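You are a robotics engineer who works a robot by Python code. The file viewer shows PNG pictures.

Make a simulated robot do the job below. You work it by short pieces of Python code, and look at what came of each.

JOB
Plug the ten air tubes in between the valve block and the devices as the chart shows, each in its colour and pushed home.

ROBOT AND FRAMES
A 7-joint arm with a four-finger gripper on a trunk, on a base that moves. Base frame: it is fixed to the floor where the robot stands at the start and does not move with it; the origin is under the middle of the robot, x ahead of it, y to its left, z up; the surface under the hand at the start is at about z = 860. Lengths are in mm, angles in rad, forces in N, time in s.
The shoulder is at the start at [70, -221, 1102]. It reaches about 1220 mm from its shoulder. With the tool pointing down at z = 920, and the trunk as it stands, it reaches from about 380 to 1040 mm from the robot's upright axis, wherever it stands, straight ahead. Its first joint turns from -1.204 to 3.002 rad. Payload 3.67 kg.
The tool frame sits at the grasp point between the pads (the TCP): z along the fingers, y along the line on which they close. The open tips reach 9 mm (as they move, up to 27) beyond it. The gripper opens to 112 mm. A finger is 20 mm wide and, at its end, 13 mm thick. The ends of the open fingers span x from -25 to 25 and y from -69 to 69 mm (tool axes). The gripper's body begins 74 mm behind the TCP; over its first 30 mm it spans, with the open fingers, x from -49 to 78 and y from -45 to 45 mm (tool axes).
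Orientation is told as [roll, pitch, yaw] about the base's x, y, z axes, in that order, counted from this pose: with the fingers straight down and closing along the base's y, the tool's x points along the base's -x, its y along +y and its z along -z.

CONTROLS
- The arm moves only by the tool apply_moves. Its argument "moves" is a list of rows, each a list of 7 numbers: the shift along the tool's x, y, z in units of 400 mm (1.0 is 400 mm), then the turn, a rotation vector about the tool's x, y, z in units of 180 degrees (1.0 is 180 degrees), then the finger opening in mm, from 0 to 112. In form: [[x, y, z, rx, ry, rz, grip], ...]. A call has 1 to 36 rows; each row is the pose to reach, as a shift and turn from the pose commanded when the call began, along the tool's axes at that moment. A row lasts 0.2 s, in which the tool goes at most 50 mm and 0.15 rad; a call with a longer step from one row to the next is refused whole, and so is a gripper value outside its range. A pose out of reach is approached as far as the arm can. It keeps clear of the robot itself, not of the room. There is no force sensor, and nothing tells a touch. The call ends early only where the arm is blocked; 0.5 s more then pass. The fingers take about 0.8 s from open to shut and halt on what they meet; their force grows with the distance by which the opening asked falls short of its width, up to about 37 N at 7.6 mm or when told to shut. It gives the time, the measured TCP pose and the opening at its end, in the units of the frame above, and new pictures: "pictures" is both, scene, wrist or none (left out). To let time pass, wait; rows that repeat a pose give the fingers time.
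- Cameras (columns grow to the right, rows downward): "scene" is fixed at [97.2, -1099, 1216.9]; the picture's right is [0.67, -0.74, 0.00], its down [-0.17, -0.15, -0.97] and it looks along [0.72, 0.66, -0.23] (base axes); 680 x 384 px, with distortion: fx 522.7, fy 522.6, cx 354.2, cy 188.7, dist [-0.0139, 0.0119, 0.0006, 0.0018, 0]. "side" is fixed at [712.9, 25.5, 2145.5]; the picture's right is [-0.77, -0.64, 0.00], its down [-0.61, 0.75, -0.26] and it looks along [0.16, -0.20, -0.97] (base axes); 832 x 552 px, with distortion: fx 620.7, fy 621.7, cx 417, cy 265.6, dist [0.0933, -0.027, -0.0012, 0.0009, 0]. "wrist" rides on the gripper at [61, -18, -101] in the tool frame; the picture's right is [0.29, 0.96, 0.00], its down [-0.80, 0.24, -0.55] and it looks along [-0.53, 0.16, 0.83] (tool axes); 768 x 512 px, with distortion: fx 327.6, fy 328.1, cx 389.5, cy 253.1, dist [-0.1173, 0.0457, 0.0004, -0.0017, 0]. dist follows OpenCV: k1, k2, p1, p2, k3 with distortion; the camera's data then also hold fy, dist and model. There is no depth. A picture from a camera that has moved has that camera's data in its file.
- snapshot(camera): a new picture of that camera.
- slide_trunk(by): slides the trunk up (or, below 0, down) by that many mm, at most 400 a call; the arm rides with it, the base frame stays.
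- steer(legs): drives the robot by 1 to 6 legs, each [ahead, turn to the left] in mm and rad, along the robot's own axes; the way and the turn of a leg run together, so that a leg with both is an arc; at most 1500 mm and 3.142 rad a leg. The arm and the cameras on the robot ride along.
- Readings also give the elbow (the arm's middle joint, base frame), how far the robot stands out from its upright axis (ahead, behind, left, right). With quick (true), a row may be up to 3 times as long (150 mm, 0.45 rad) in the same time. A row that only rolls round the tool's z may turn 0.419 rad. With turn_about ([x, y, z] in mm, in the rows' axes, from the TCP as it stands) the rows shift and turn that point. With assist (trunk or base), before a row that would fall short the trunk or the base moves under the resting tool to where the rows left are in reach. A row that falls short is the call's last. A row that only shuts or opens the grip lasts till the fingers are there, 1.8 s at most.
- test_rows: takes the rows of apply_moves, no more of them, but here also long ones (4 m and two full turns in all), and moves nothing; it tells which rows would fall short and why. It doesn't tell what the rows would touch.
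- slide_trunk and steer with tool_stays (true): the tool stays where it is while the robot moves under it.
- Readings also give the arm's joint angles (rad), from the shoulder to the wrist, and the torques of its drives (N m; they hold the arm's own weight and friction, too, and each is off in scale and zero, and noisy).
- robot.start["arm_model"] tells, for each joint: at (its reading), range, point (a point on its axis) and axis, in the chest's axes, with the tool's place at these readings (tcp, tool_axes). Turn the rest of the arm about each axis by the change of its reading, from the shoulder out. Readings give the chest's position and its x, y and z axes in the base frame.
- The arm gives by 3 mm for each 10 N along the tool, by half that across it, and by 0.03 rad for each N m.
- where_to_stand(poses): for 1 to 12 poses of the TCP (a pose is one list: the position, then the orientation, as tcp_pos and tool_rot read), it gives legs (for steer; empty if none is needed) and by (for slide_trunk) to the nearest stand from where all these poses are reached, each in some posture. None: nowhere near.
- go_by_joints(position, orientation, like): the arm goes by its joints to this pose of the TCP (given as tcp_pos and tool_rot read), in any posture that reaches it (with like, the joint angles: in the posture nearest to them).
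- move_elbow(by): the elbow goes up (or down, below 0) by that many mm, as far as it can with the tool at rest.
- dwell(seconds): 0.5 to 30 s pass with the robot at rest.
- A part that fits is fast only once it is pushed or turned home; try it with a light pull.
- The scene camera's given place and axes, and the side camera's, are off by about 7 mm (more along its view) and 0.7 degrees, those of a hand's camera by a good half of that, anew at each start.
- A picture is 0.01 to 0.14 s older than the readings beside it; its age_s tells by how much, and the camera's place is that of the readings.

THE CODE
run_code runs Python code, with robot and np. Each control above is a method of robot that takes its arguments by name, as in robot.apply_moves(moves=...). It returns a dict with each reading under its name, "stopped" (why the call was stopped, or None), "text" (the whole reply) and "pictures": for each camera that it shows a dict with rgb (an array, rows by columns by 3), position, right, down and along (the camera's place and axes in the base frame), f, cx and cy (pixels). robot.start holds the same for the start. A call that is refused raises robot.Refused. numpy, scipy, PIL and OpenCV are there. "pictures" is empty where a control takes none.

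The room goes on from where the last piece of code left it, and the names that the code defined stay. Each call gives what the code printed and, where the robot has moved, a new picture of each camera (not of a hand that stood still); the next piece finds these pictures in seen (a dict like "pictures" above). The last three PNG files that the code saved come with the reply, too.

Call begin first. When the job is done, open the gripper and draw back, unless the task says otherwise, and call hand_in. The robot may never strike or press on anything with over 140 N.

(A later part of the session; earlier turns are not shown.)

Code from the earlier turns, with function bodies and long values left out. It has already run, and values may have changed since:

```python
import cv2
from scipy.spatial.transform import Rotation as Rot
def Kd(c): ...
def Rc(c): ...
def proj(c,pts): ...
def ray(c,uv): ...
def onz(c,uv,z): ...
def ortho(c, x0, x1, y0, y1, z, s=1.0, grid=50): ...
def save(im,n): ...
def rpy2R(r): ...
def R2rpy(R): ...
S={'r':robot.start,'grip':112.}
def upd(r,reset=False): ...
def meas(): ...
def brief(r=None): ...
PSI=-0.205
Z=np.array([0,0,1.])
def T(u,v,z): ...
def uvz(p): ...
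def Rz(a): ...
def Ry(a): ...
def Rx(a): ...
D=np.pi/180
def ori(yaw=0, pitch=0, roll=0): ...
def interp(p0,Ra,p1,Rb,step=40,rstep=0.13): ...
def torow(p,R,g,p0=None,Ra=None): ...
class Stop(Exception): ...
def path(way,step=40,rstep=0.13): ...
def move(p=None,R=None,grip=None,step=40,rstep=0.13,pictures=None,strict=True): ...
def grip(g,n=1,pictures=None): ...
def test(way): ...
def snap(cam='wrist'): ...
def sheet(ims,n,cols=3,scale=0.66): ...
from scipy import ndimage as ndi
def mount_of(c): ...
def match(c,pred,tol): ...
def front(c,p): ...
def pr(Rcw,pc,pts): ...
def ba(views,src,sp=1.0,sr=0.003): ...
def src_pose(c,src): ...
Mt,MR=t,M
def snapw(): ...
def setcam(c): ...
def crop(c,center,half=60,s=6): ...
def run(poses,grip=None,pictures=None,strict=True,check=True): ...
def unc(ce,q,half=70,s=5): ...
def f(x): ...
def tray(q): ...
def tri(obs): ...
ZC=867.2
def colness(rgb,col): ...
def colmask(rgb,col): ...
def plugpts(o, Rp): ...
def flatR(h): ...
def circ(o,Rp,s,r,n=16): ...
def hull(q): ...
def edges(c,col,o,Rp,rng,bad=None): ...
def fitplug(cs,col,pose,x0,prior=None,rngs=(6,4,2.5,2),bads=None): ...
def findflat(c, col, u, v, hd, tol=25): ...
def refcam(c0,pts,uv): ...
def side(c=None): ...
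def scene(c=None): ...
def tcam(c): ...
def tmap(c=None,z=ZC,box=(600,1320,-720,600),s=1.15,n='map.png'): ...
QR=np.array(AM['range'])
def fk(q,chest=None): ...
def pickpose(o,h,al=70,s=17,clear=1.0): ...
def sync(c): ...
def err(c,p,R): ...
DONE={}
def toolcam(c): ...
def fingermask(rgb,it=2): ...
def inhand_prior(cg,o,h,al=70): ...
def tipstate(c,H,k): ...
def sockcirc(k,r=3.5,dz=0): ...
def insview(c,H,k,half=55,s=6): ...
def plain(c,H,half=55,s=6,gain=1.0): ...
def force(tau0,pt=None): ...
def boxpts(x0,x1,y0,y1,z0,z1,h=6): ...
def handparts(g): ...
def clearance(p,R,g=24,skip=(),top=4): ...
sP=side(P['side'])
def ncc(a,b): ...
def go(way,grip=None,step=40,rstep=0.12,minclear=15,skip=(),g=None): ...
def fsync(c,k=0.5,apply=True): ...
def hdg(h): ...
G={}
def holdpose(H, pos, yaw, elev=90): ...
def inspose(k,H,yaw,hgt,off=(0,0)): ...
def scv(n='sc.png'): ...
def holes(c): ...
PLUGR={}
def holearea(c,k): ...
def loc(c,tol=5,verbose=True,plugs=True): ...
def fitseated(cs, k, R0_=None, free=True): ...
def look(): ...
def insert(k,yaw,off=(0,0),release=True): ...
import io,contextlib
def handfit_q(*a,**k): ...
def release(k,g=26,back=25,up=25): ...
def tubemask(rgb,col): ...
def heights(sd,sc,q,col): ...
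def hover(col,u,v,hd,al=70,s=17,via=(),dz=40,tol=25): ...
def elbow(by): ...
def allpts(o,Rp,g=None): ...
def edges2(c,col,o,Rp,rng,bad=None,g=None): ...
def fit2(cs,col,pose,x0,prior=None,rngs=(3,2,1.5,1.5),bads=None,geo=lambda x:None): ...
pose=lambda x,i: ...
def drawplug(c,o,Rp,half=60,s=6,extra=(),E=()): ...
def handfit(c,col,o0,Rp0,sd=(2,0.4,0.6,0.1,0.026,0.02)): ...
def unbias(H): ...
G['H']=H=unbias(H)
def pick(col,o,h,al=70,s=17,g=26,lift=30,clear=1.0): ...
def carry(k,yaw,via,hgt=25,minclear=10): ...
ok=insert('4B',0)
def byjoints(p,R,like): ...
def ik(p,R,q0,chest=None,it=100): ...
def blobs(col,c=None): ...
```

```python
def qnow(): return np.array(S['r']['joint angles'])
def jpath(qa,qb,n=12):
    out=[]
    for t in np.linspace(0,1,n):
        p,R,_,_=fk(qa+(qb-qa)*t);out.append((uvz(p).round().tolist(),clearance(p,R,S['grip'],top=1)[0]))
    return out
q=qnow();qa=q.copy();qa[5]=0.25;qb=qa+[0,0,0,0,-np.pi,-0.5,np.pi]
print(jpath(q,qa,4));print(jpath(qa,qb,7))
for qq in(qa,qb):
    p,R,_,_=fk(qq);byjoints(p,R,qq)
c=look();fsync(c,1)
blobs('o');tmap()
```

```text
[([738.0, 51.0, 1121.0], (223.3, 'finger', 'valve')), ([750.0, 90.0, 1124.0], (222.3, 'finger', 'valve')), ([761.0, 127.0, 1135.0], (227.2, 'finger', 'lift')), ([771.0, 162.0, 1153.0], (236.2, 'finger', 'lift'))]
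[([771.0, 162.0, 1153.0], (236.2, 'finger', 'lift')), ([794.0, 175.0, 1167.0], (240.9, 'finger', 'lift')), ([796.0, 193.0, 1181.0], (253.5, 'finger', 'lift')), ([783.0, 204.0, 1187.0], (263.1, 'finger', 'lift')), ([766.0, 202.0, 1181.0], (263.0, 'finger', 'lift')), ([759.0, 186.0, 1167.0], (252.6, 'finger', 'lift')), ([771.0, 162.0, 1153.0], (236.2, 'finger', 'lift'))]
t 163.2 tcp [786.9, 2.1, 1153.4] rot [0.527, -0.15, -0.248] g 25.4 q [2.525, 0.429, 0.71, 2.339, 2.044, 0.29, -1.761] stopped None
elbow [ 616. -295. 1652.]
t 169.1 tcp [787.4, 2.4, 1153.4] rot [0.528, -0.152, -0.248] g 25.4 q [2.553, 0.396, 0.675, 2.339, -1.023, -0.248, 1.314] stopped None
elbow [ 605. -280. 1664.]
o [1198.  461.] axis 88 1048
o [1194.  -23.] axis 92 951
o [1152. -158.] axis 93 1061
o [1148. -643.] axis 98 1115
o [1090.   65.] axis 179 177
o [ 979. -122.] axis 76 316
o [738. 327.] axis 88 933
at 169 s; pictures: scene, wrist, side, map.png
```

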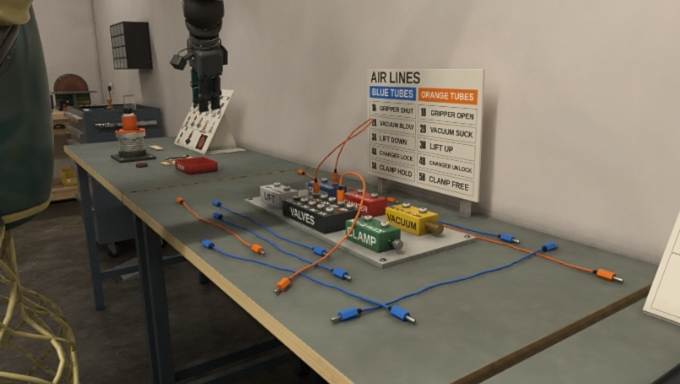

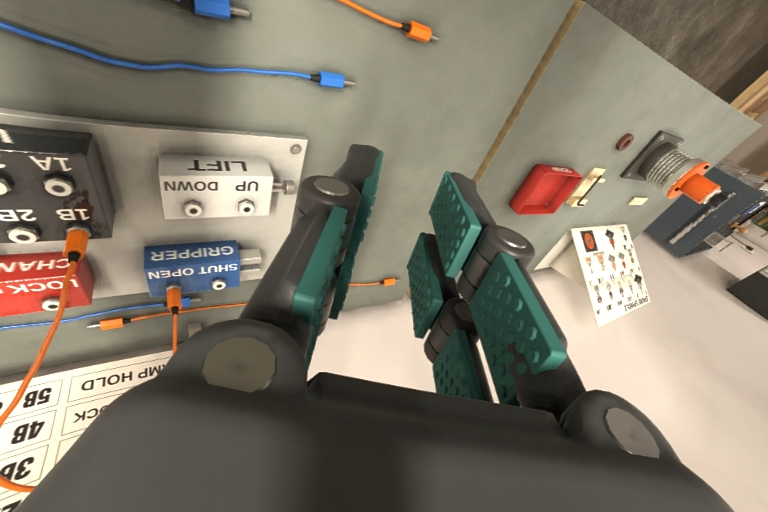

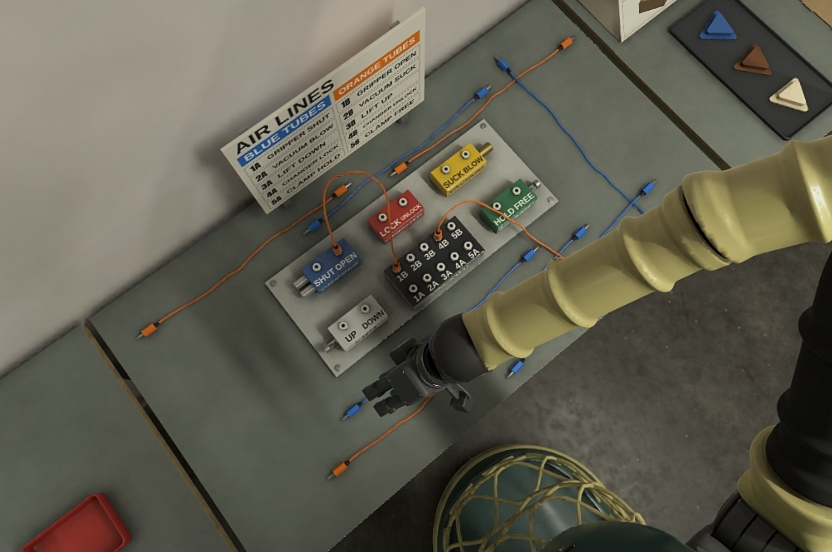

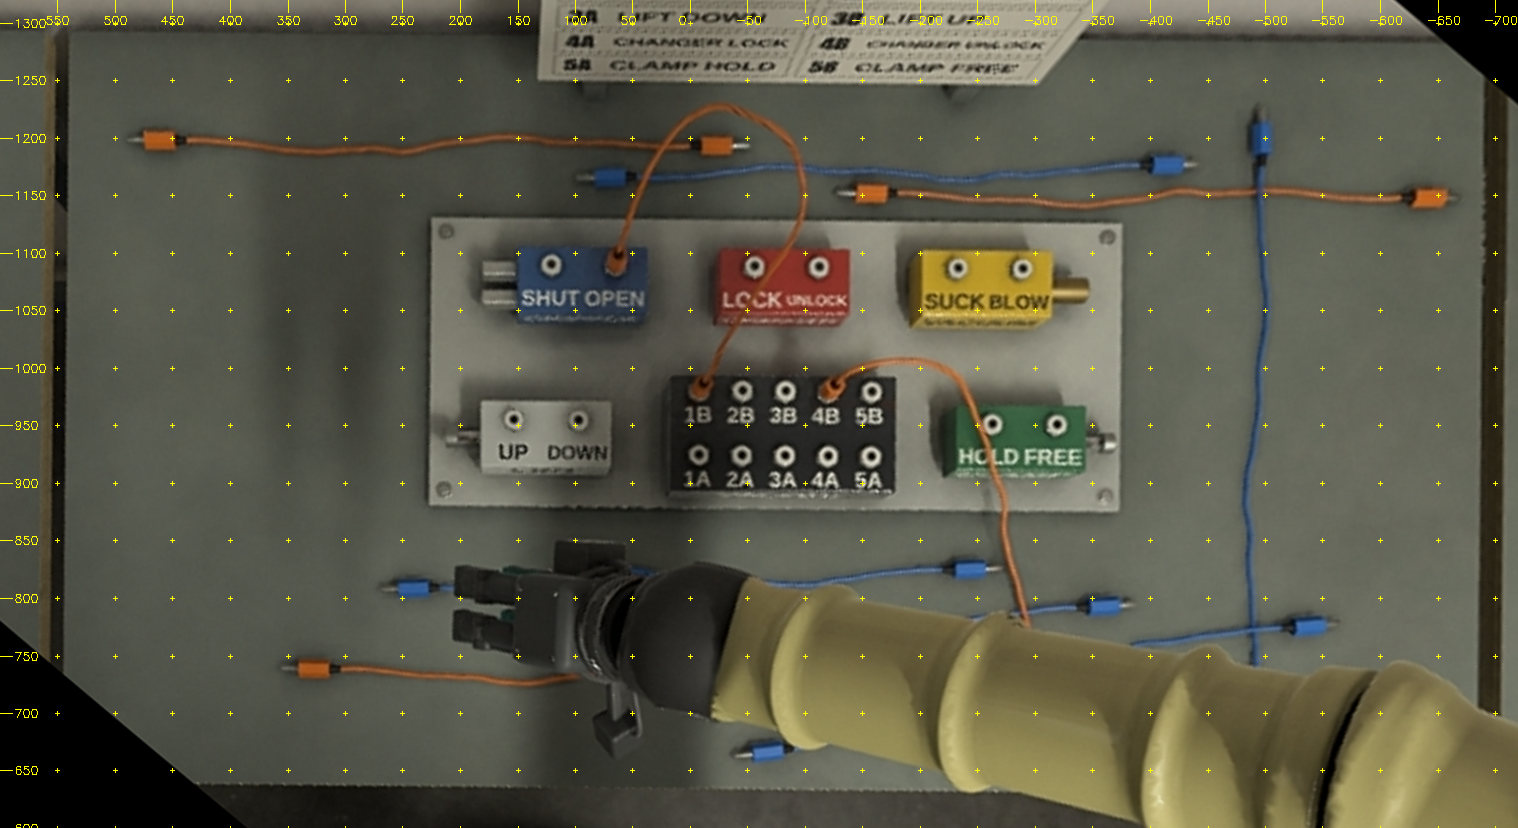

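```python
sc=scene();a=onz(sc,(150+404/3,70+642/3),ZC)[0];b=onz(sc,(150+381/3,70+665/3),ZC)[0]
a2=onz(sP,(607,274),ZC)[0];b2=onz(sP,(621,279),ZC)[0];print(uvz(a),uvz(b),uvz(a2),uvz(b2))
d=uvz(b2-a2);hd=np.arctan2(d[1],d[0])/D;print(hd)
m=uvz(a2);o,h=hover('o',m[0],m[1],hd,63,18,via=[(T(760,-50,1120),ori(0,10))])
```

```text
[ 696.93468953 -335.73654405  867.2       ] [ 672.27862277 -355.15188683  867.2       ] [ 691.39922471 -339.92742285  867.2       ] [ 665.53063296 -354.6080095   867.2       ]
-150.42482004683276
t 172.9 tcp [624.5, -469.6, 937.6] rot [-0.002, 1.103, 0.312] g 43.5 q [2.086, 0.649, 0.246, 1.936, -1.051, -1.606, 0.194] stopped None
elbow [ 692. -407. 1447.]
Traceback (most recent call last):
  File "code42", line 5, in <module>
    m=uvz(a2);o,h=hover('o',m[0],m[1],hd,63,18,via=[(T(760,-50,1120),ori(0,10))])
                  ~~~~~^^^^^^^^^^^^^^^^^^^^^^^^^^^^^^^^^^^^^^^^^^^^^^^^^^^^^^^^^^
  File "code34", line 5, in hover
    c=look();o,h=findflat(c,col,u,v,hd,tol);fsync(c,0.7);save(drawplug(c,o,flatR(h)),'a.png')
                 ~~~~~~~~^^^^^^^^^^^^^^^^^^
  File "code15", line 85, in findflat
    if best is None or best[0]>tol: raise Exception('no plug blob %s'%(best and best[:2],))
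                                    ^^^^^^^^^^^^^^^^^^^^^^^^^^^^^^^^^^^^^^^^^^^^^^^^^^^^^^^
Exception: no plug blob None
at 173 s; pictures: scene, wrist, side
```

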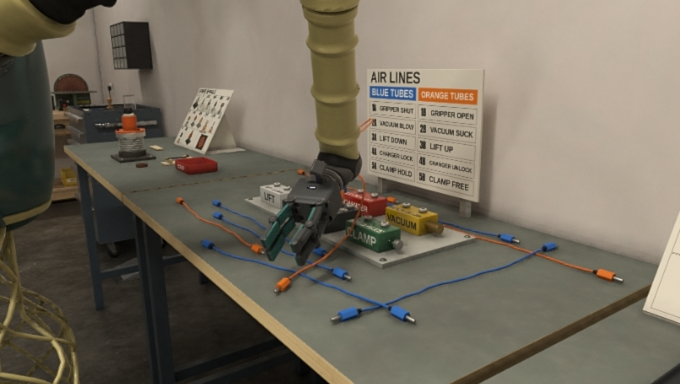

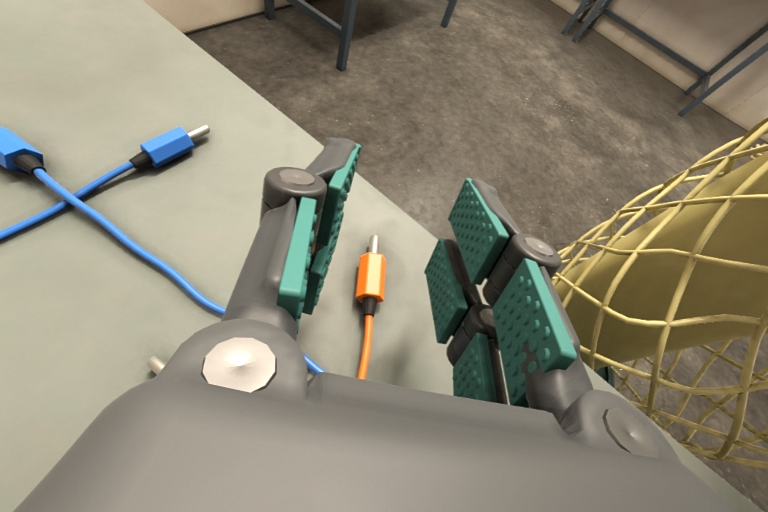

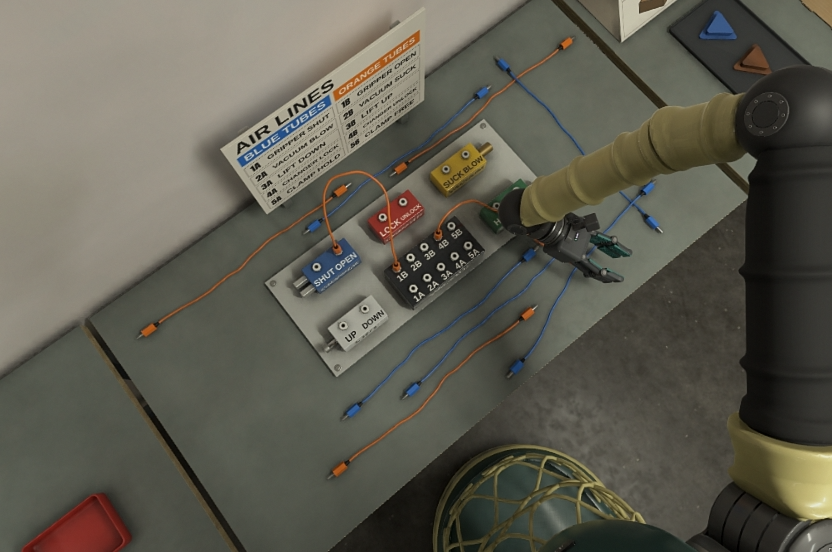

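```python
def colmask(rgb,col):
    h=cv2.cvtColor(rgb,cv2.COLOR_RGB2HSV)
    if col=='o': return (h[...,0]>=4)&(h[...,0]<=27)&(h[...,1]>80)&(h[...,2]>60)
    return (h[...,0]>=97)&(h[...,0]<=120)&(h[...,1]>70)&(h[...,2]>45)
_ff=findflat
def findflat(c,col,u,v,hd,tol=25,free=False):
    with contextlib.redirect_stdout(io.StringIO()): o,h=_ff(c,col,u,v,hd,tol)
    pose=lambda x,i=0:(np.array([x[0],x[1],ZC]),flatR(x[2]));bad=[fingermask(c['rgb'],1)]
    x,e,n,E=fit2([c],col,pose,[o[0],o[1],h],bads=bad,rngs=(3,2,1.5));o,h=pose(x)[0],x[2];G['E']=E[0]
    print('plug front',np.round(uvz(o),1),'heading',round(hdg(h),1),'res',round(e,2),n)
    if free:
        pose=lambda x,i=0:(o+x[:3],flatR(h+x[3])@Ry(x[4])@Rx(x[5]))
        x,e,n,E=fit2([c],col,pose,np.zeros(6),lambda x:x/np.array([5,5,1.5,.2,.1,.3]),bads=bad,rngs=(3,2,1.5))
        print('  free fit: shift',uvz(x[:3]).round(1),'yaw,pitch,roll',(x[3:]/D).round(1),'res',round(e,2))
    return o,h
def measure(col,u,v,hd,al,s,tol=25):
    c=look();o,h=findflat(c,col,u,v,hd,tol,True);fsync(c,0.7);save(drawplug(c,o,flatR(h),E=G['E']),'a.png')
    print('clear',clearance(*pickpose(o,h,al,s),26,skip=[('finger','table')],top=3))
    return o,h
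def hover(col,u,v,hd,al=70,s=17,via=(),dz=40,tol=25):
    o=T(u,v,ZC)+13*flatR(PSI+hd*D)[:,0];p,R=pickpose(o,PSI+hd*D,al,s)
    go(list(via)+[(p+[0,0,110],R),(p+[0,0,dz],R)],grip=44);brief();print('elbow',uvz(S['r']['elbow']).round())
    return measure(col,u,v,hd,al,s,tol)
o,h=measure('o',m[0],m[1],hd,63,18)
```

```text
plug front [ 678.3 -347.3  867.2] heading -144.4 res 0.18 119
  free fit: shift [0.9 0.4 1.1] yaw,pitch,roll [-0.9  5.1  3. ] res 0.17
clear [(20.8, 'knuckle', 'table'), (29.8, 'body', 'table'), (46.8, 'wrist', 'clamp')]
at 173 s; pictures: a.png
```

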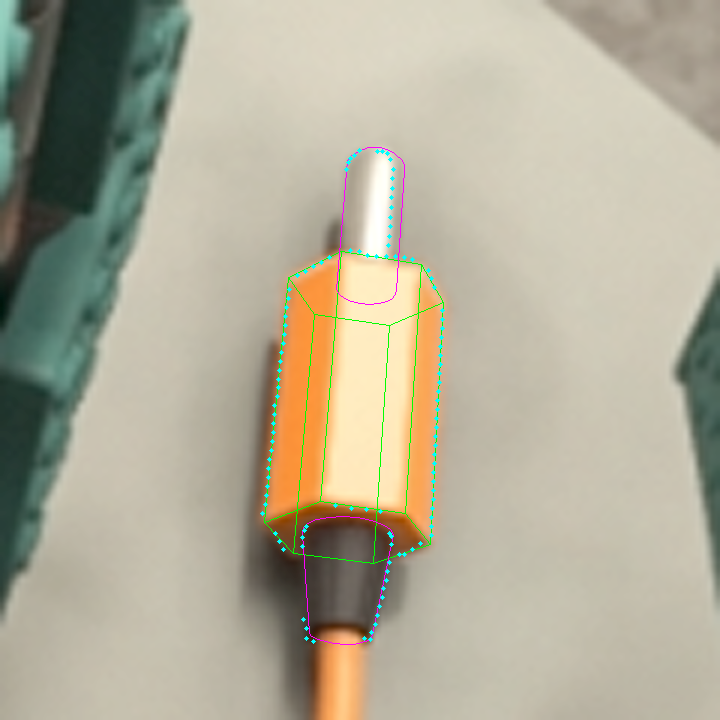

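```python
def pick(col,o,h,al=70,s=17,g=26,lift=30,clear=1.0):
    ims=[]
    for dz,st in((15,15),(5,5)):
        p,R=pickpose(o,h,al,s,clear);move(p+[0,0,dz],R,grip=g,step=st);c=look()
        m=uvz(o-13*flatR(h)[:,0]);o,h=findflat(c,col,m[0],m[1],hdg(h),tol=12,free=True);print(' err',err(c,p+[0,0,dz],R));fsync(c,0.6)
        if dz==15: tau0=np.array(S['r']['joint torques'])
    p,R=pickpose(o,h,al,s,clear)
    move(p,R,step=3);c=look();F=force(tau0);print(' err',err(c,p,R),'F',F)
    if c['n']<3 and F[2]<3:
        c['p']=(c['p']+S['p'])/2;setcam(c)
    m=uvz(o-13*flatR(h)[:,0]);o,h=findflat(c,col,m[0],m[1],hdg(h),tol=10,free=True)
    H0=inhand_prior(c,o,h);ims.append(drawplug(c,o,flatR(h),55,5,E=G['E']));G['cpre']=c
    grip(0);print('width',S['r']['gripper_width'])
    move(S['p']+[0,0,lift],step=10);c=look();print('width',S['r']['gripper_width'])
    H=handfit(c,col,*H0);ims+=[drawplug(toolcam(c),*H,55,5,E=G['E']),plain(c,H,55,5)]
    G.update(col=col,H0=H0,H=unbias(H),al=al,c=c);sheet(ims,'a.png',3,1)
pick('o',o,h,65,17.5)
```

```text
plug front [ 679.  -347.4  867.2] heading -144.6 res 0.14 122
  free fit: shift [0.5 0.3 0.5] yaw,pitch,roll [-0.2  1.6  2.4] res 0.13
 err (array([ 0.91, -1.4 ,  0.44]), array([-0.0024,  0.    ,  0.0016]))
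Traceback (most recent call last):
  File "code44", line 18, in <module>
    pick('o',o,h,65,17.5)
    ~~~~^^^^^^^^^^^^^^^^^
  File "code44", line 6, in pick
    m=uvz(o-13*flatR(h)[:,0]);o,h=findflat(c,col,m[0],m[1],hdg(h),tol=12,free=True);print(' err',err(c,p+[0,0,dz],R));fsync(c,0.6)
                                  ~~~~~~~~^^^^^^^^^^^^^^^^^^^^^^^^^^^^^^^^^^^^^^^^^
  File "code43", line 8, in findflat
    with contextlib.redirect_stdout(io.StringIO()): o,h=_ff(c,col,u,v,hd,tol)
                                                        ~~~^^^^^^^^^^^^^^^^^^
  File "code15", line 85, in findflat
    if best is None or best[0]>tol: raise Exception('no plug blob %s'%(best and best[:2],))
                                    ^^^^^^^^^^^^^^^^^^^^^^^^^^^^^^^^^^^^^^^^^^^^^^^^^^^^^^^
Exception: no plug blob None
at 175 s; pictures: scene, wrist, side
```

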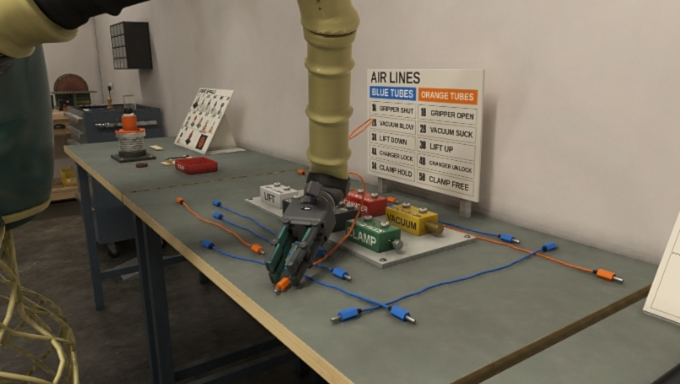

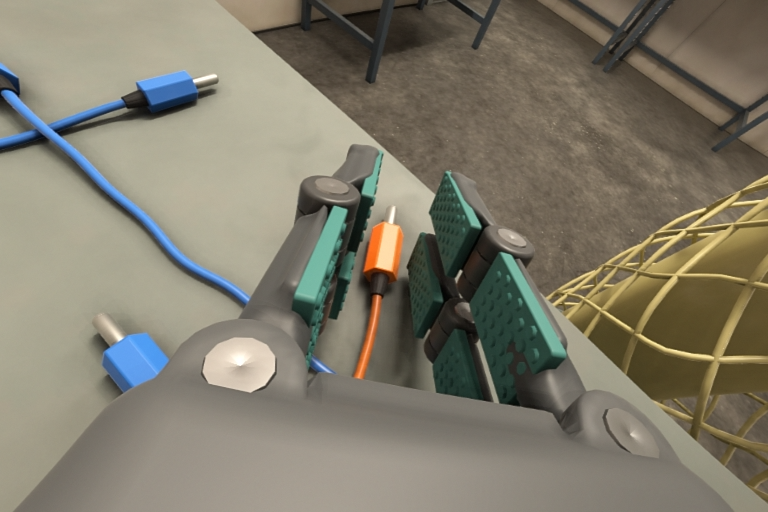

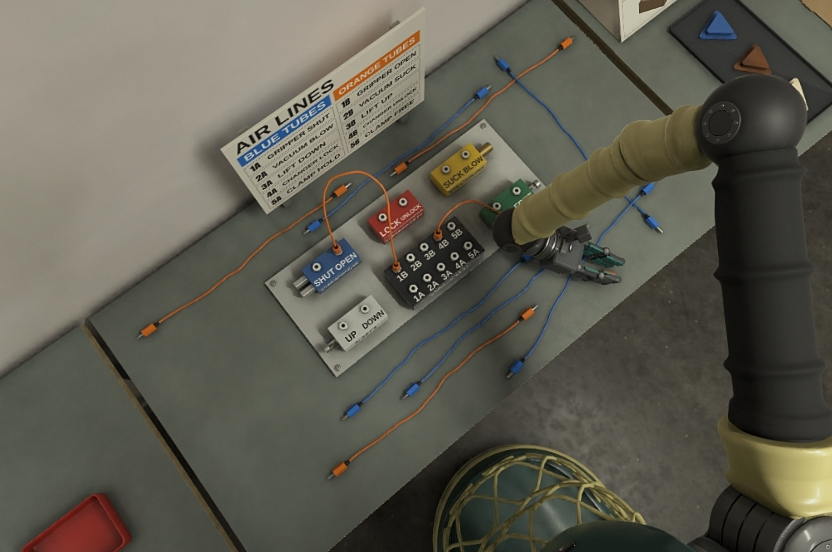

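```python
def track(c,col,o,h,free=True):
    bad=[fingermask(c['rgb'],1)];pose=lambda x,i=0:(np.array([x[0],x[1],ZC]),flatR(x[2]))
    x,e,n,E=fit2([c],col,pose,[o[0],o[1],h],bads=bad,rngs=(6,4,3,2,1.5));o,h=pose(x)[0],x[2];G['E']=E[0]
    txt='plug front %s heading %.1f res %.2f n %d'%(np.round(uvz(o),1),hdg(h),e,n)
    if free:
        pose=lambda x,i=0:(o+x[:3],flatR(h+x[3])@Ry(x[4])@Rx(x[5]))
        x,e2,n,E=fit2([c],col,pose,np.zeros(6),lambda x:x/np.array([5,5,1.5,.2,.1,.3]),bads=bad,rngs=(3,2,1.5))
        txt+=' | free dz %.1f ypr %s res %.2f'%(x[2],(x[3:]/D).round(1),e2)
    print(txt)
    if e>0.45 or n<50: save(drawplug(c,o,flatR(h),E=G['E']),'a.png');print('bad track');raise Stop()
    return o,h
def pick(col,o,h,al=70,s=17,g=26,lift=30,clear=1.0,levels=(15,5)):
    ims=[];tau0=None
    for dz in levels:
        p,R=pickpose(o,h,al,s,clear);move(p+[0,0,dz],R,grip=g,step=dz);c=look()
        o,h=track(c,col,o,h);print(' err',err(c,p+[0,0,dz],R));fsync(c,0.6)
        if tau0 is None: tau0=np.array(S['r']['joint torques'])
    p,R=pickpose(o,h,al,s,clear)
    move(p,R,step=3);c=look();F=force(tau0);print(' err',err(c,p,R),'F',F)
    if c['n']<3 and F[2]<3:
        c['p']=(c['p']+S['p'])/2;setcam(c)
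    o,h=track(c,col,o,h)
    H0=inhand_prior(c,o,h);ims.append(drawplug(c,o,flatR(h),55,5,E=G['E']));G['cpre']=c
    grip(0);print('width',S['r']['gripper_width'])
    move(S['p']+[0,0,lift],step=10);c=look();print('width',S['r']['gripper_width'])
    H=handfit(c,col,*H0);ims+=[drawplug(toolcam(c),*H,55,5,E=G['E']),plain(c,H,55,5)]
    G.update(col=col,H0=H0,H=unbias(H),al=al,c=c);sheet(ims,'a.png',3,1)
c=look();o,h=track(c,'o',T(679,-347.4,ZC),PSI-144.6*D);fsync(c,0.5)
pick('o',o,h,65,17.5,levels=(5,))
```

```text
plug front [ 679.6 -347.9  867.2] heading -144.7 res 0.14 n 121 | free dz 0.2 ypr [-0.1  0.9  2.5] res 0.10
plug front [ 679.6 -348.2  867.2] heading -144.5 res 0.17 n 126 | free dz 0.2 ypr [-0.1  0.9  2.4] res 0.12
 err (array([ 0.08, -0.78,  0.41]), array([-0.0026,  0.0006, -0.002 ]))
 err (array([-0.31,  1.03,  0.03]), array([ 0.0004, -0.0027,  0.0009])) F [ 0.   0.2 -0.3]
plug front [ 679.3 -348.   867.2] heading -144.6 res 0.10 n 122 | free dz 0.5 ypr [-0.1  0.7  1.4] res 0.10
width 15.8
width 15.8
hand: shift [-0.45 -0.15  0.33] turn deg [ 1.2 -1.4 -0.1] res 0.15 89 tip [-4.36  0.25 52.74]
at 179 s; pictures: scene, wrist, side, a.png
```

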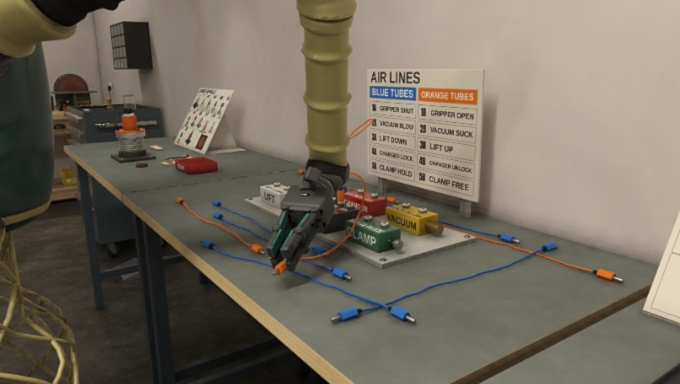

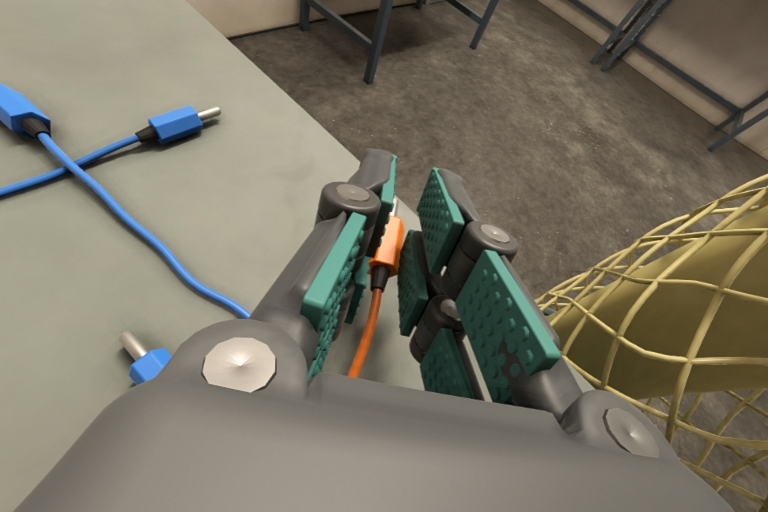

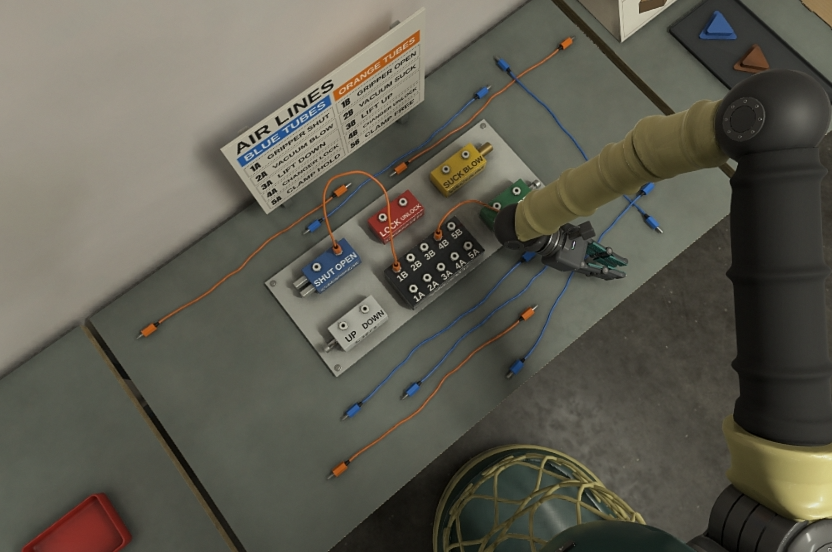

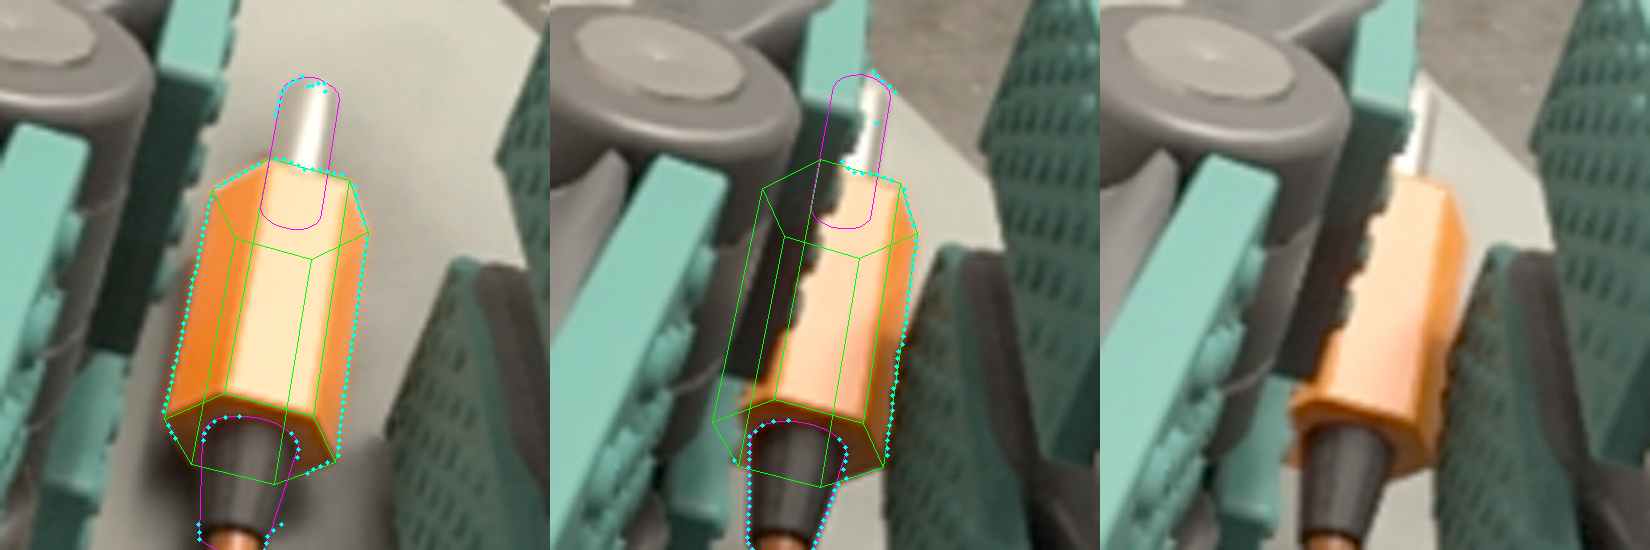

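```python
def mixH(A,B,w=0.5):
    return A[0]*(1-w)+B[0]*w,A[1]@Rot.from_rotvec(w*Rot.from_matrix(A[1].T@B[1]).as_rotvec()).as_matrix()
G['H']=mixH(G['H'],G['H0'],0.6)
c=carry('UNLOCK',75,[(790,-350,975,45,50),(950,-330,1000,70,90),(1060,-200,985,75,90)])
```

```text
final clear [(6.1, 'finger', 'chg'), (40.3, 'finger', 'LOCK'), (43.2, 'finger', 'vac')]
t 185.4 tcp [1017.3, -341.5, 990.6] rot [-0.002, -0.454, 1.104] g 15.8 q [2.018, 0.764, 0.719, 1.62, -0.812, -0.731, -0.946] stopped None
elbow [ 677. -440. 1415.]
(array([ 0.40928943,  0.59790915, 25.6467648 ]), array([0.09, 0.35])) 6
hand: shift [-0.34 -0.27 -0.26] turn deg [ 0.2 -0.5 -0.7] res 0.12 90 tip [-5.37  0.67 53.34]
was [-4.82  0.08 53.15]
at 186 s; pictures: scene, wrist, side, sc.png, b.png
```

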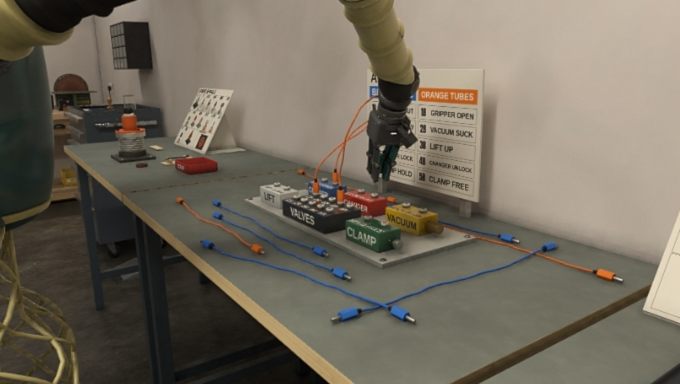

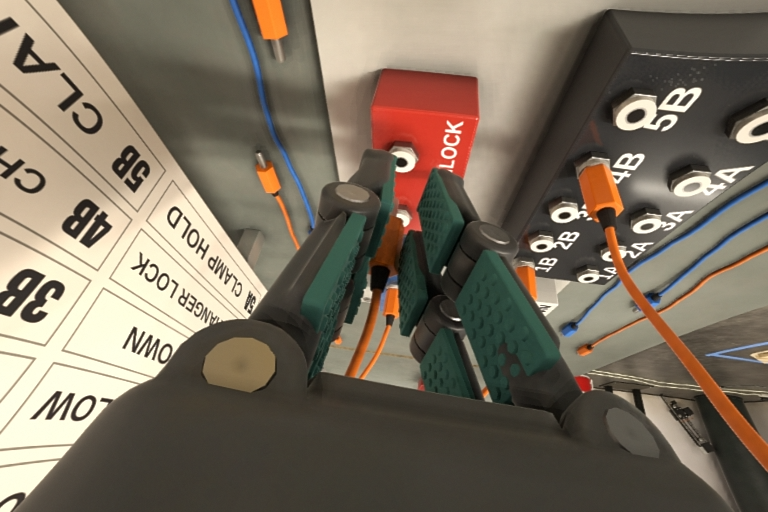

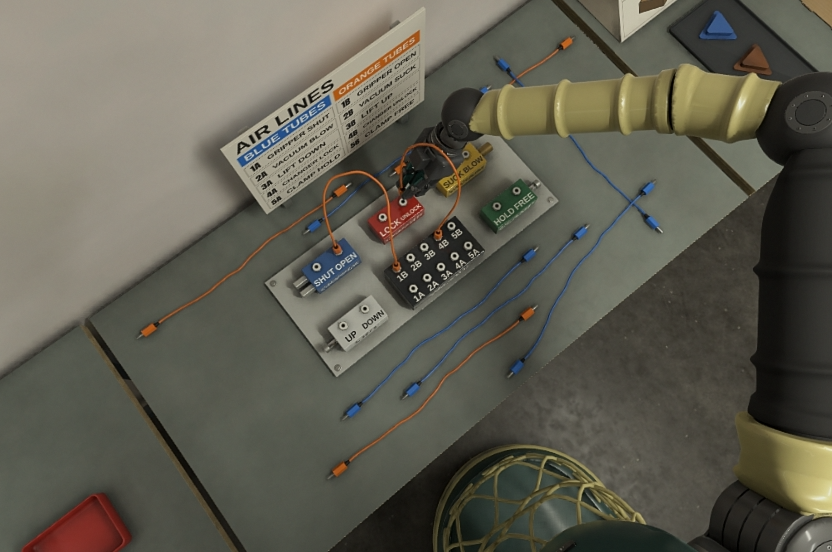

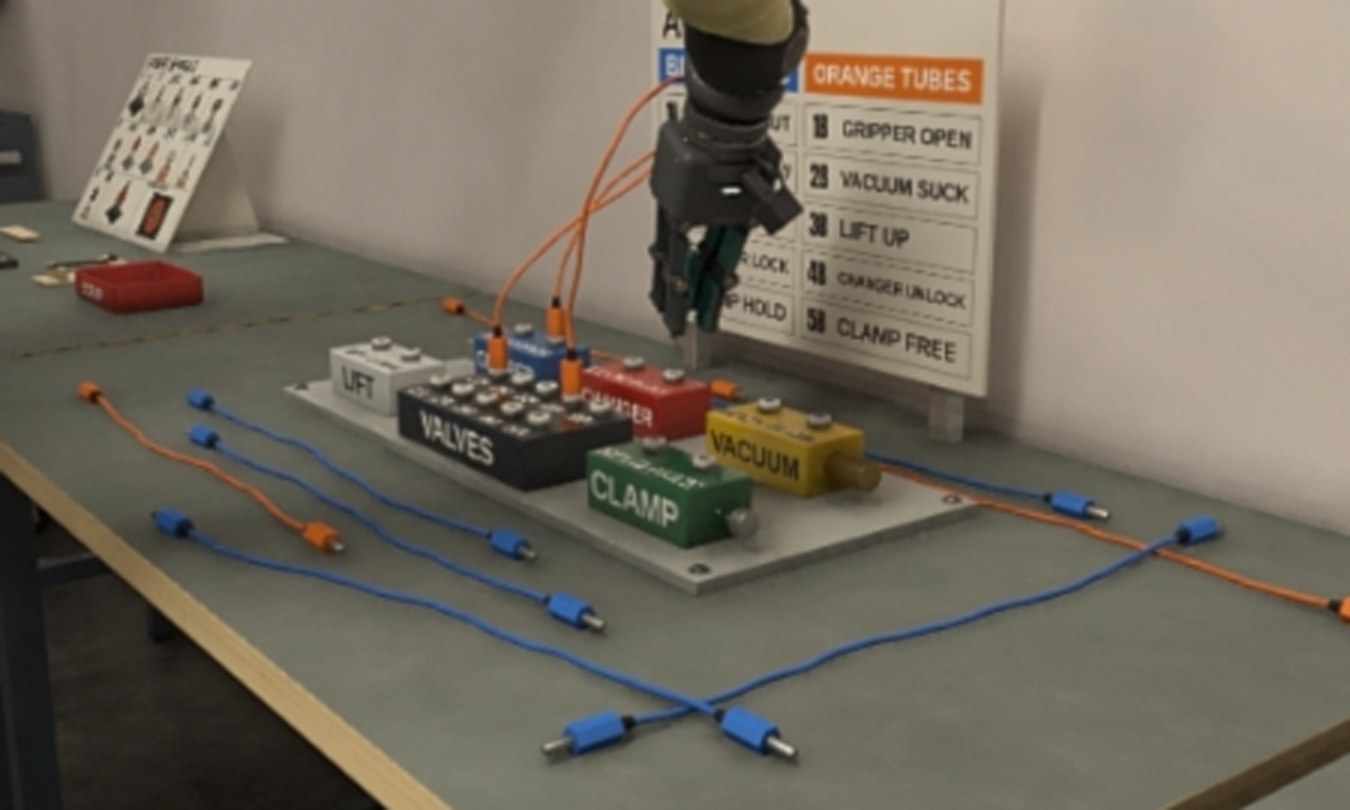

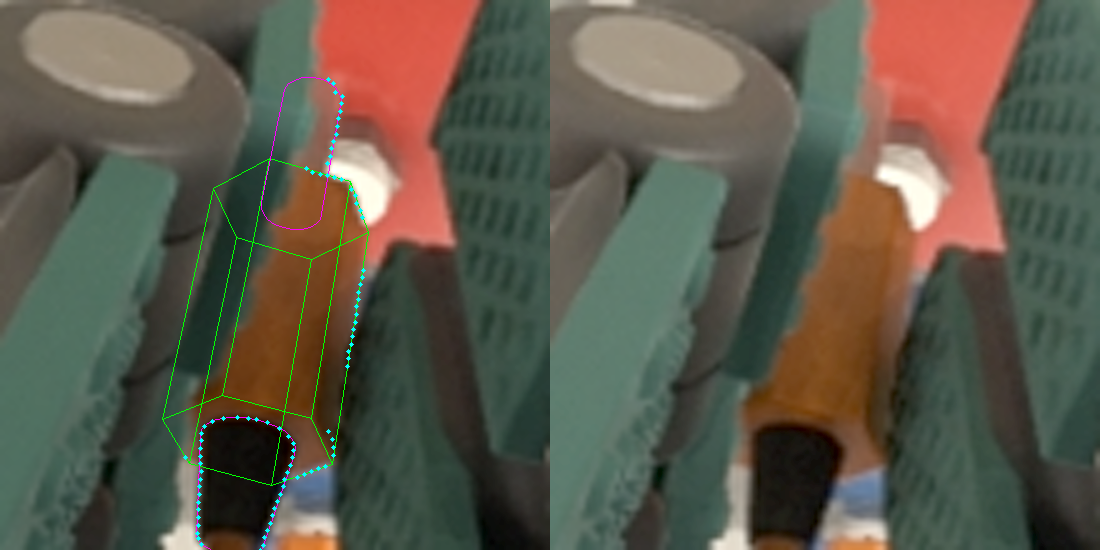

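```python
G['H']=mixH(G['H'],G['H3'],0.5)
ok=insert('UNLOCK',75)
if ok:
    c=release('UNLOCK');go([(S['p']+G['x']*110+60*Z,None),(T(900,-420,1100),ori(30,0))]);brief();tmap();scv()
```

```text
above [-0.7   1.78  4.09] [0.14 0.23] 6
above [-0.17  0.74  4.77] [-0.13 -0.17] 6
above [-0.04  0.27  3.96] [-0.19 -0.17] 6
-4 tip [ 0.16  0.83 -4.48] refit [ 0.31  2.69 -4.36] F [ 1.5  1.8 -0.3] w 15.8 n 6 slip [-1.17  0.23  0.44]
-9 tip [ 0.12  0.78 -6.54] refit [-0.67  0.72 -6.63] F [3.3 4.3 2.7] w 15.8 n 6 slip [0.07 0.52 0.06]
-20 tip [  0.18   0.59 -12.92] refit [ -0.13   1.19 -12.89] F [2.1 2.  9.5] w 15.8 n 5 slip [-0.35  0.33  0.14]
-24 tip [  0.08   0.96 -17.15] refit [ -0.31   1.85 -17.19] F [ 2.1  0.6 10.2] w 15.8 n 5 slip [-0.5   0.43  0.3 ]
-12.5 tip [  0.06   0.71 -17.15] refit [ -0.25   1.68 -17.26] F [ 4.9  3.6 -8.2] w 15.8 n 5 slip [-0.54  0.4   0.38]
UNLOCK HOME
UNLOCK seated: offset [ 0.13  0.01 -0.01] roll 34.3 res 0.24 50
t 200.0 tcp [796.9, -597.6, 1101.8] rot [0.0, -0.003, 0.313] g 25.8 q [2.683, 1.014, 0.173, 1.82, -1.136, -1.141, -0.178] stopped None
at 201 s; pictures: scene, wrist, side, a.png, map.png, sc.png
```

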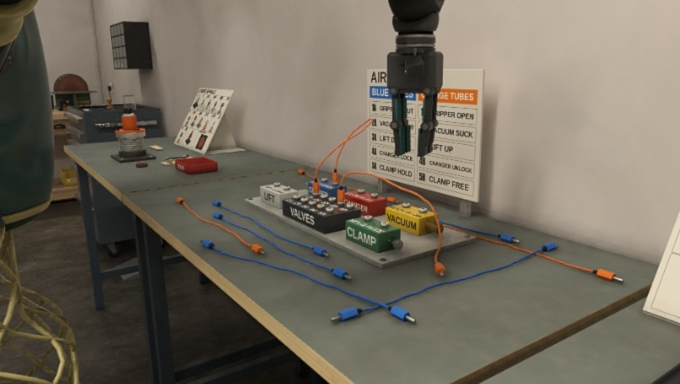

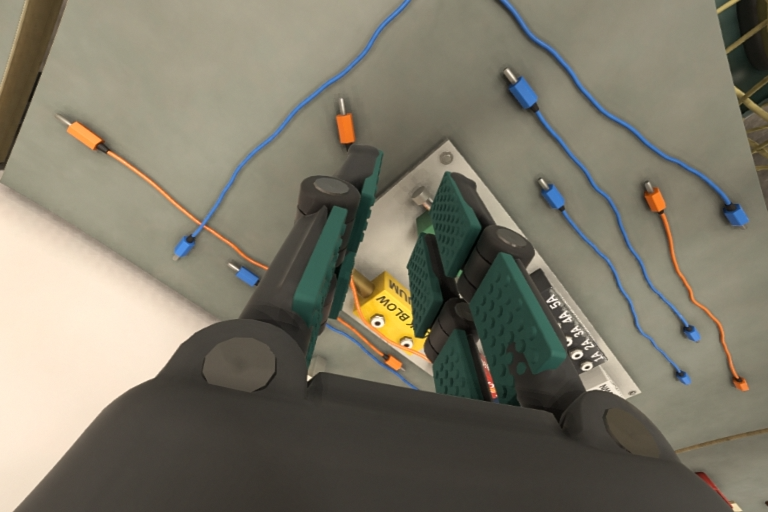

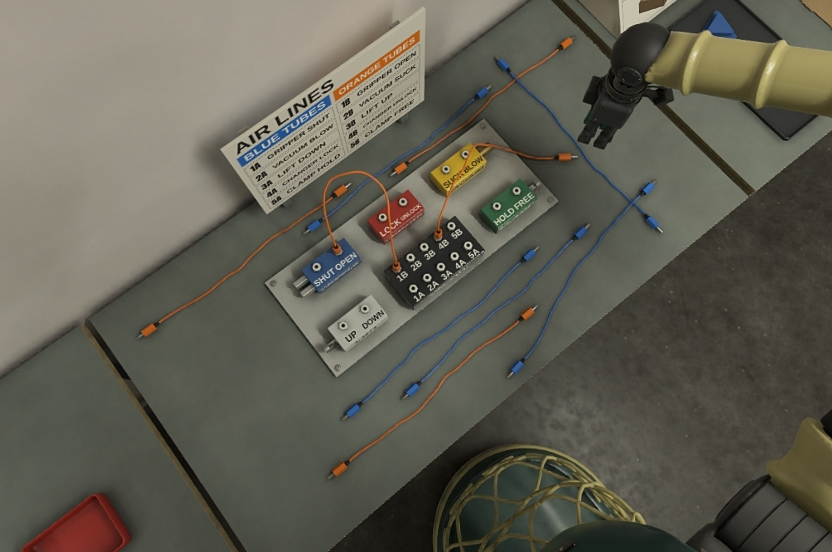

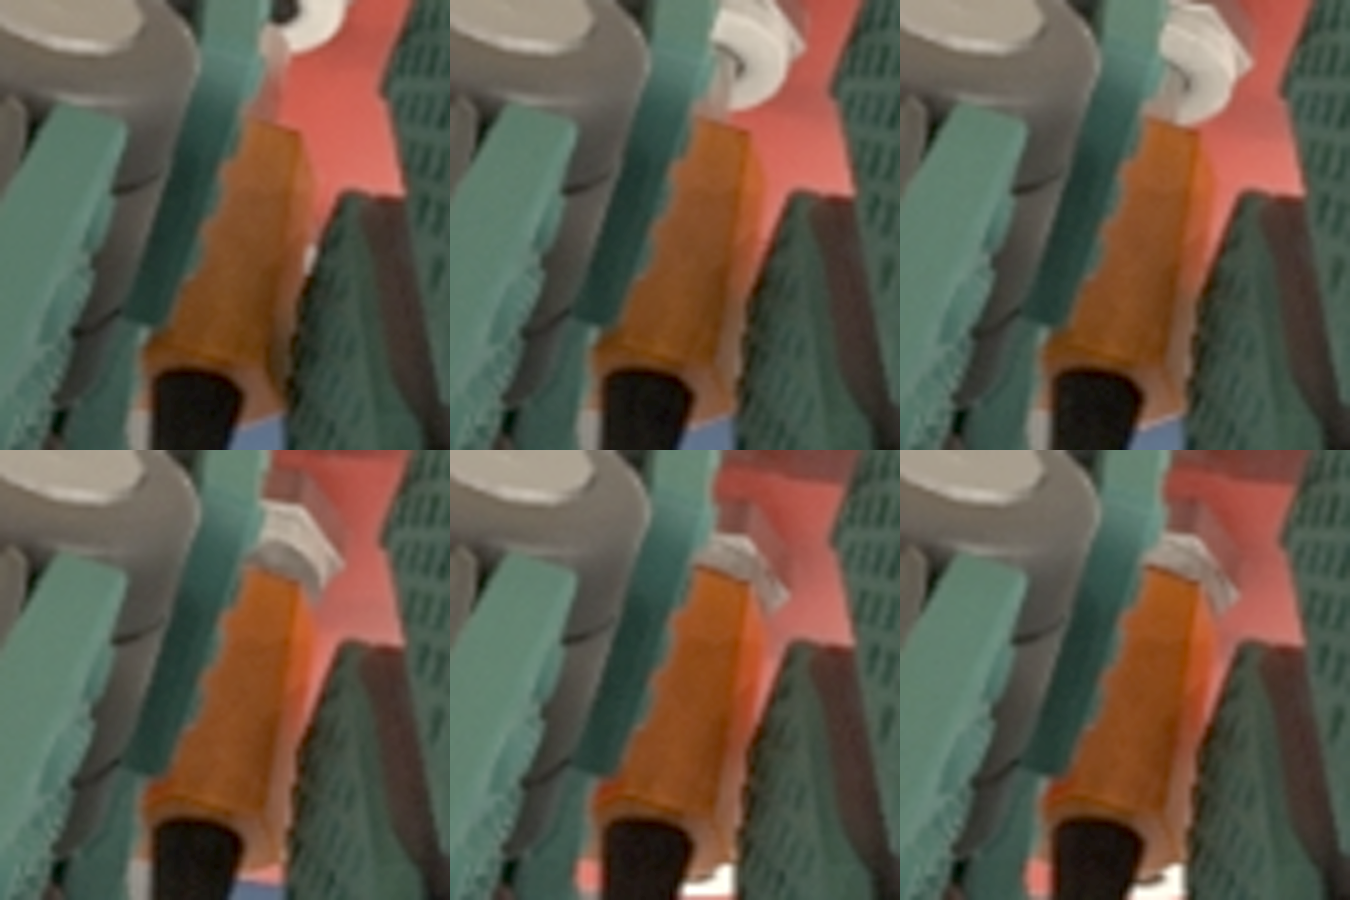

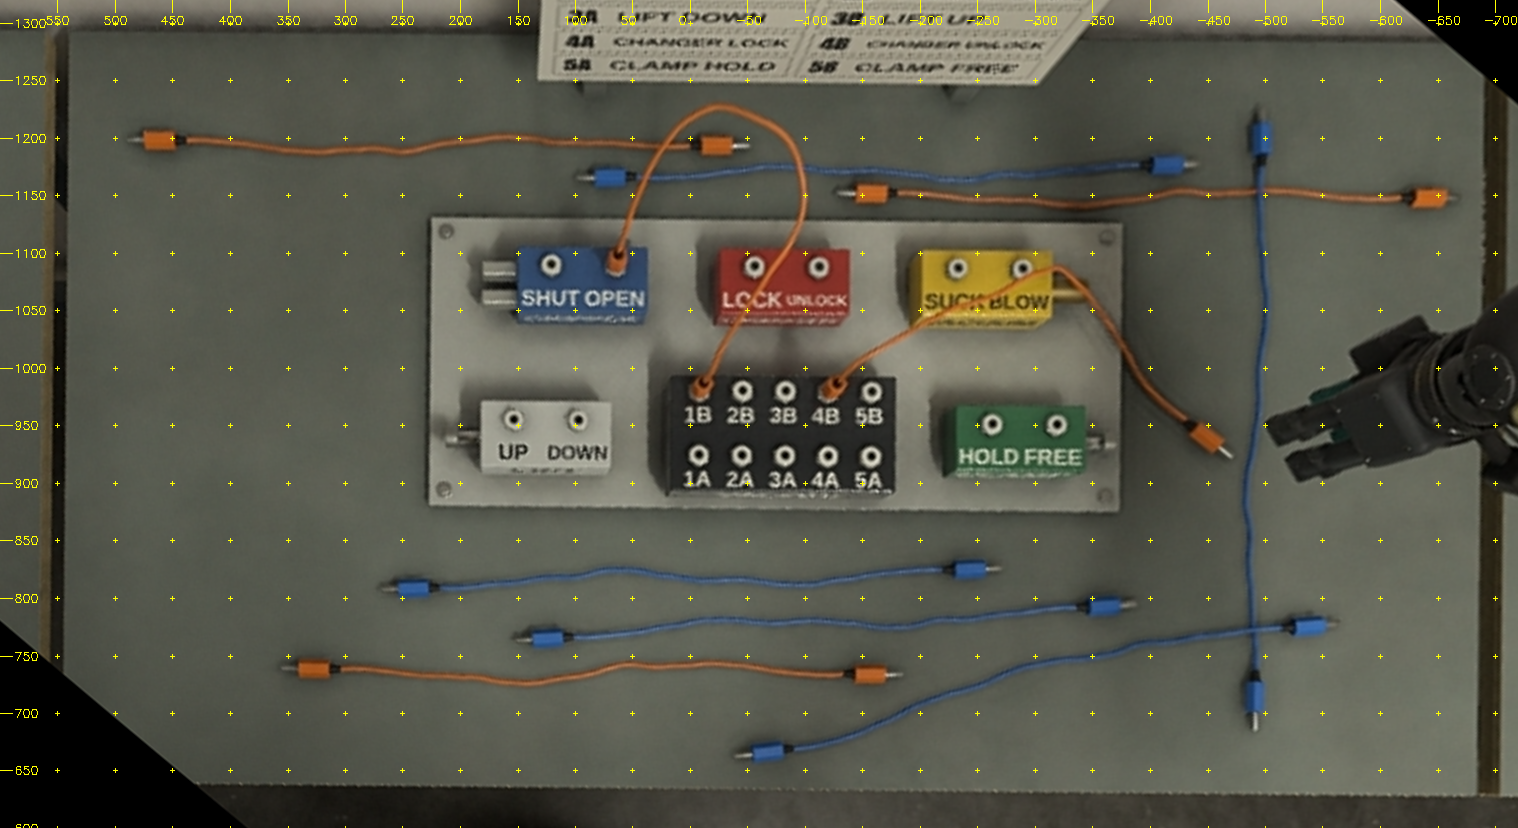

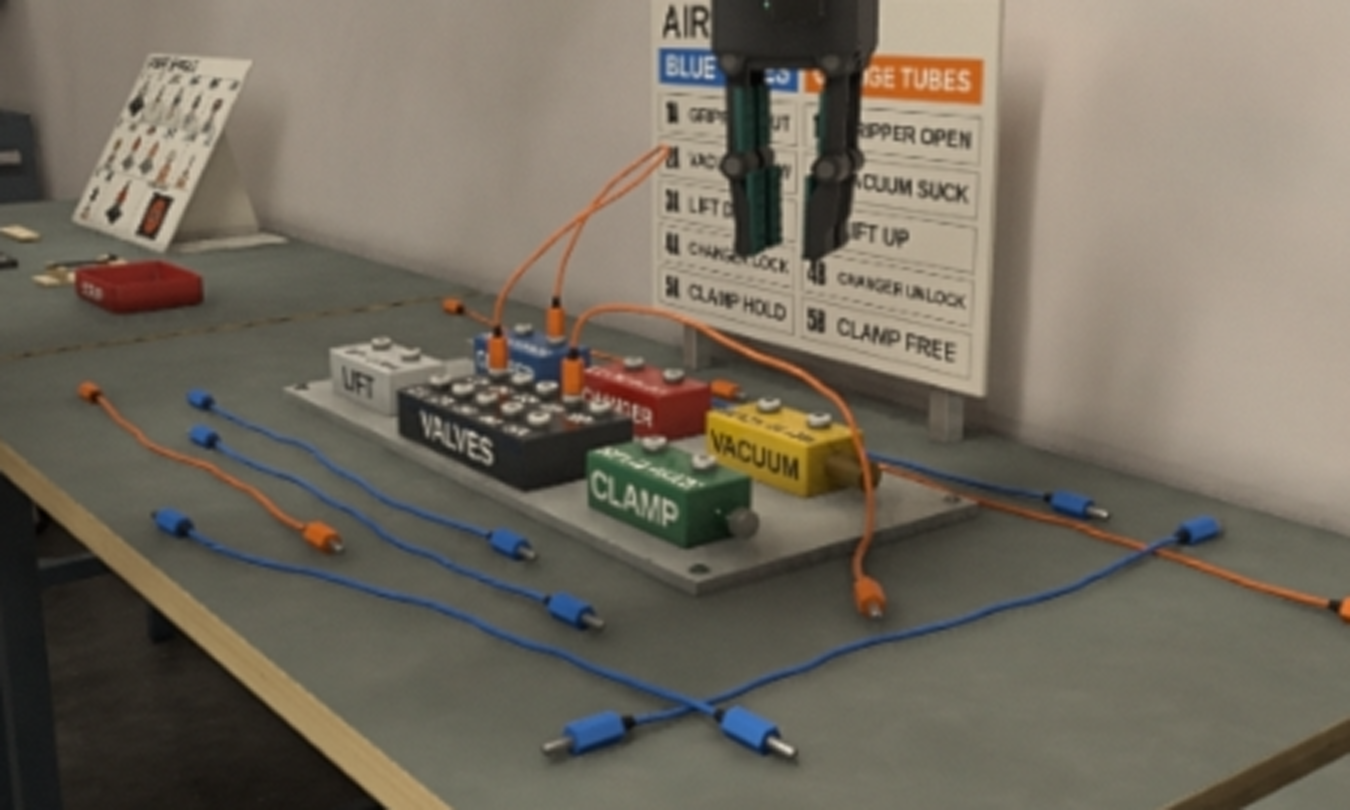

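```python
save(c['rgb'],'a.png');crel=c
DONE.pop('UNLOCK');PLUGR.pop('UNLOCK')
go([(T(850,-200,1020),ori(10,-15)),(T(880,-130,990),ori(10,-25))],grip=60);c=look();print(c['n'])
pp=fitseated([c],'4B',PLUGR['4B'][1]);pp1=fitseated([c],'1B',PLUGR['1B'][1])
sheet([drawplug(c,*pp,55,6),plain({'rgb':c['rgb']},(c['R'].T@(pp[0]-c['p']),c['R'].T@pp[1]),55,6)],'b.png',2,1)
```

```text
9
4B seated: offset [ 0.19 -0.89  1.29] roll 9.8 res 0.15 45
few edges
1B not seen
at 203 s; pictures: scene, wrist, side, a.png, b.png
```

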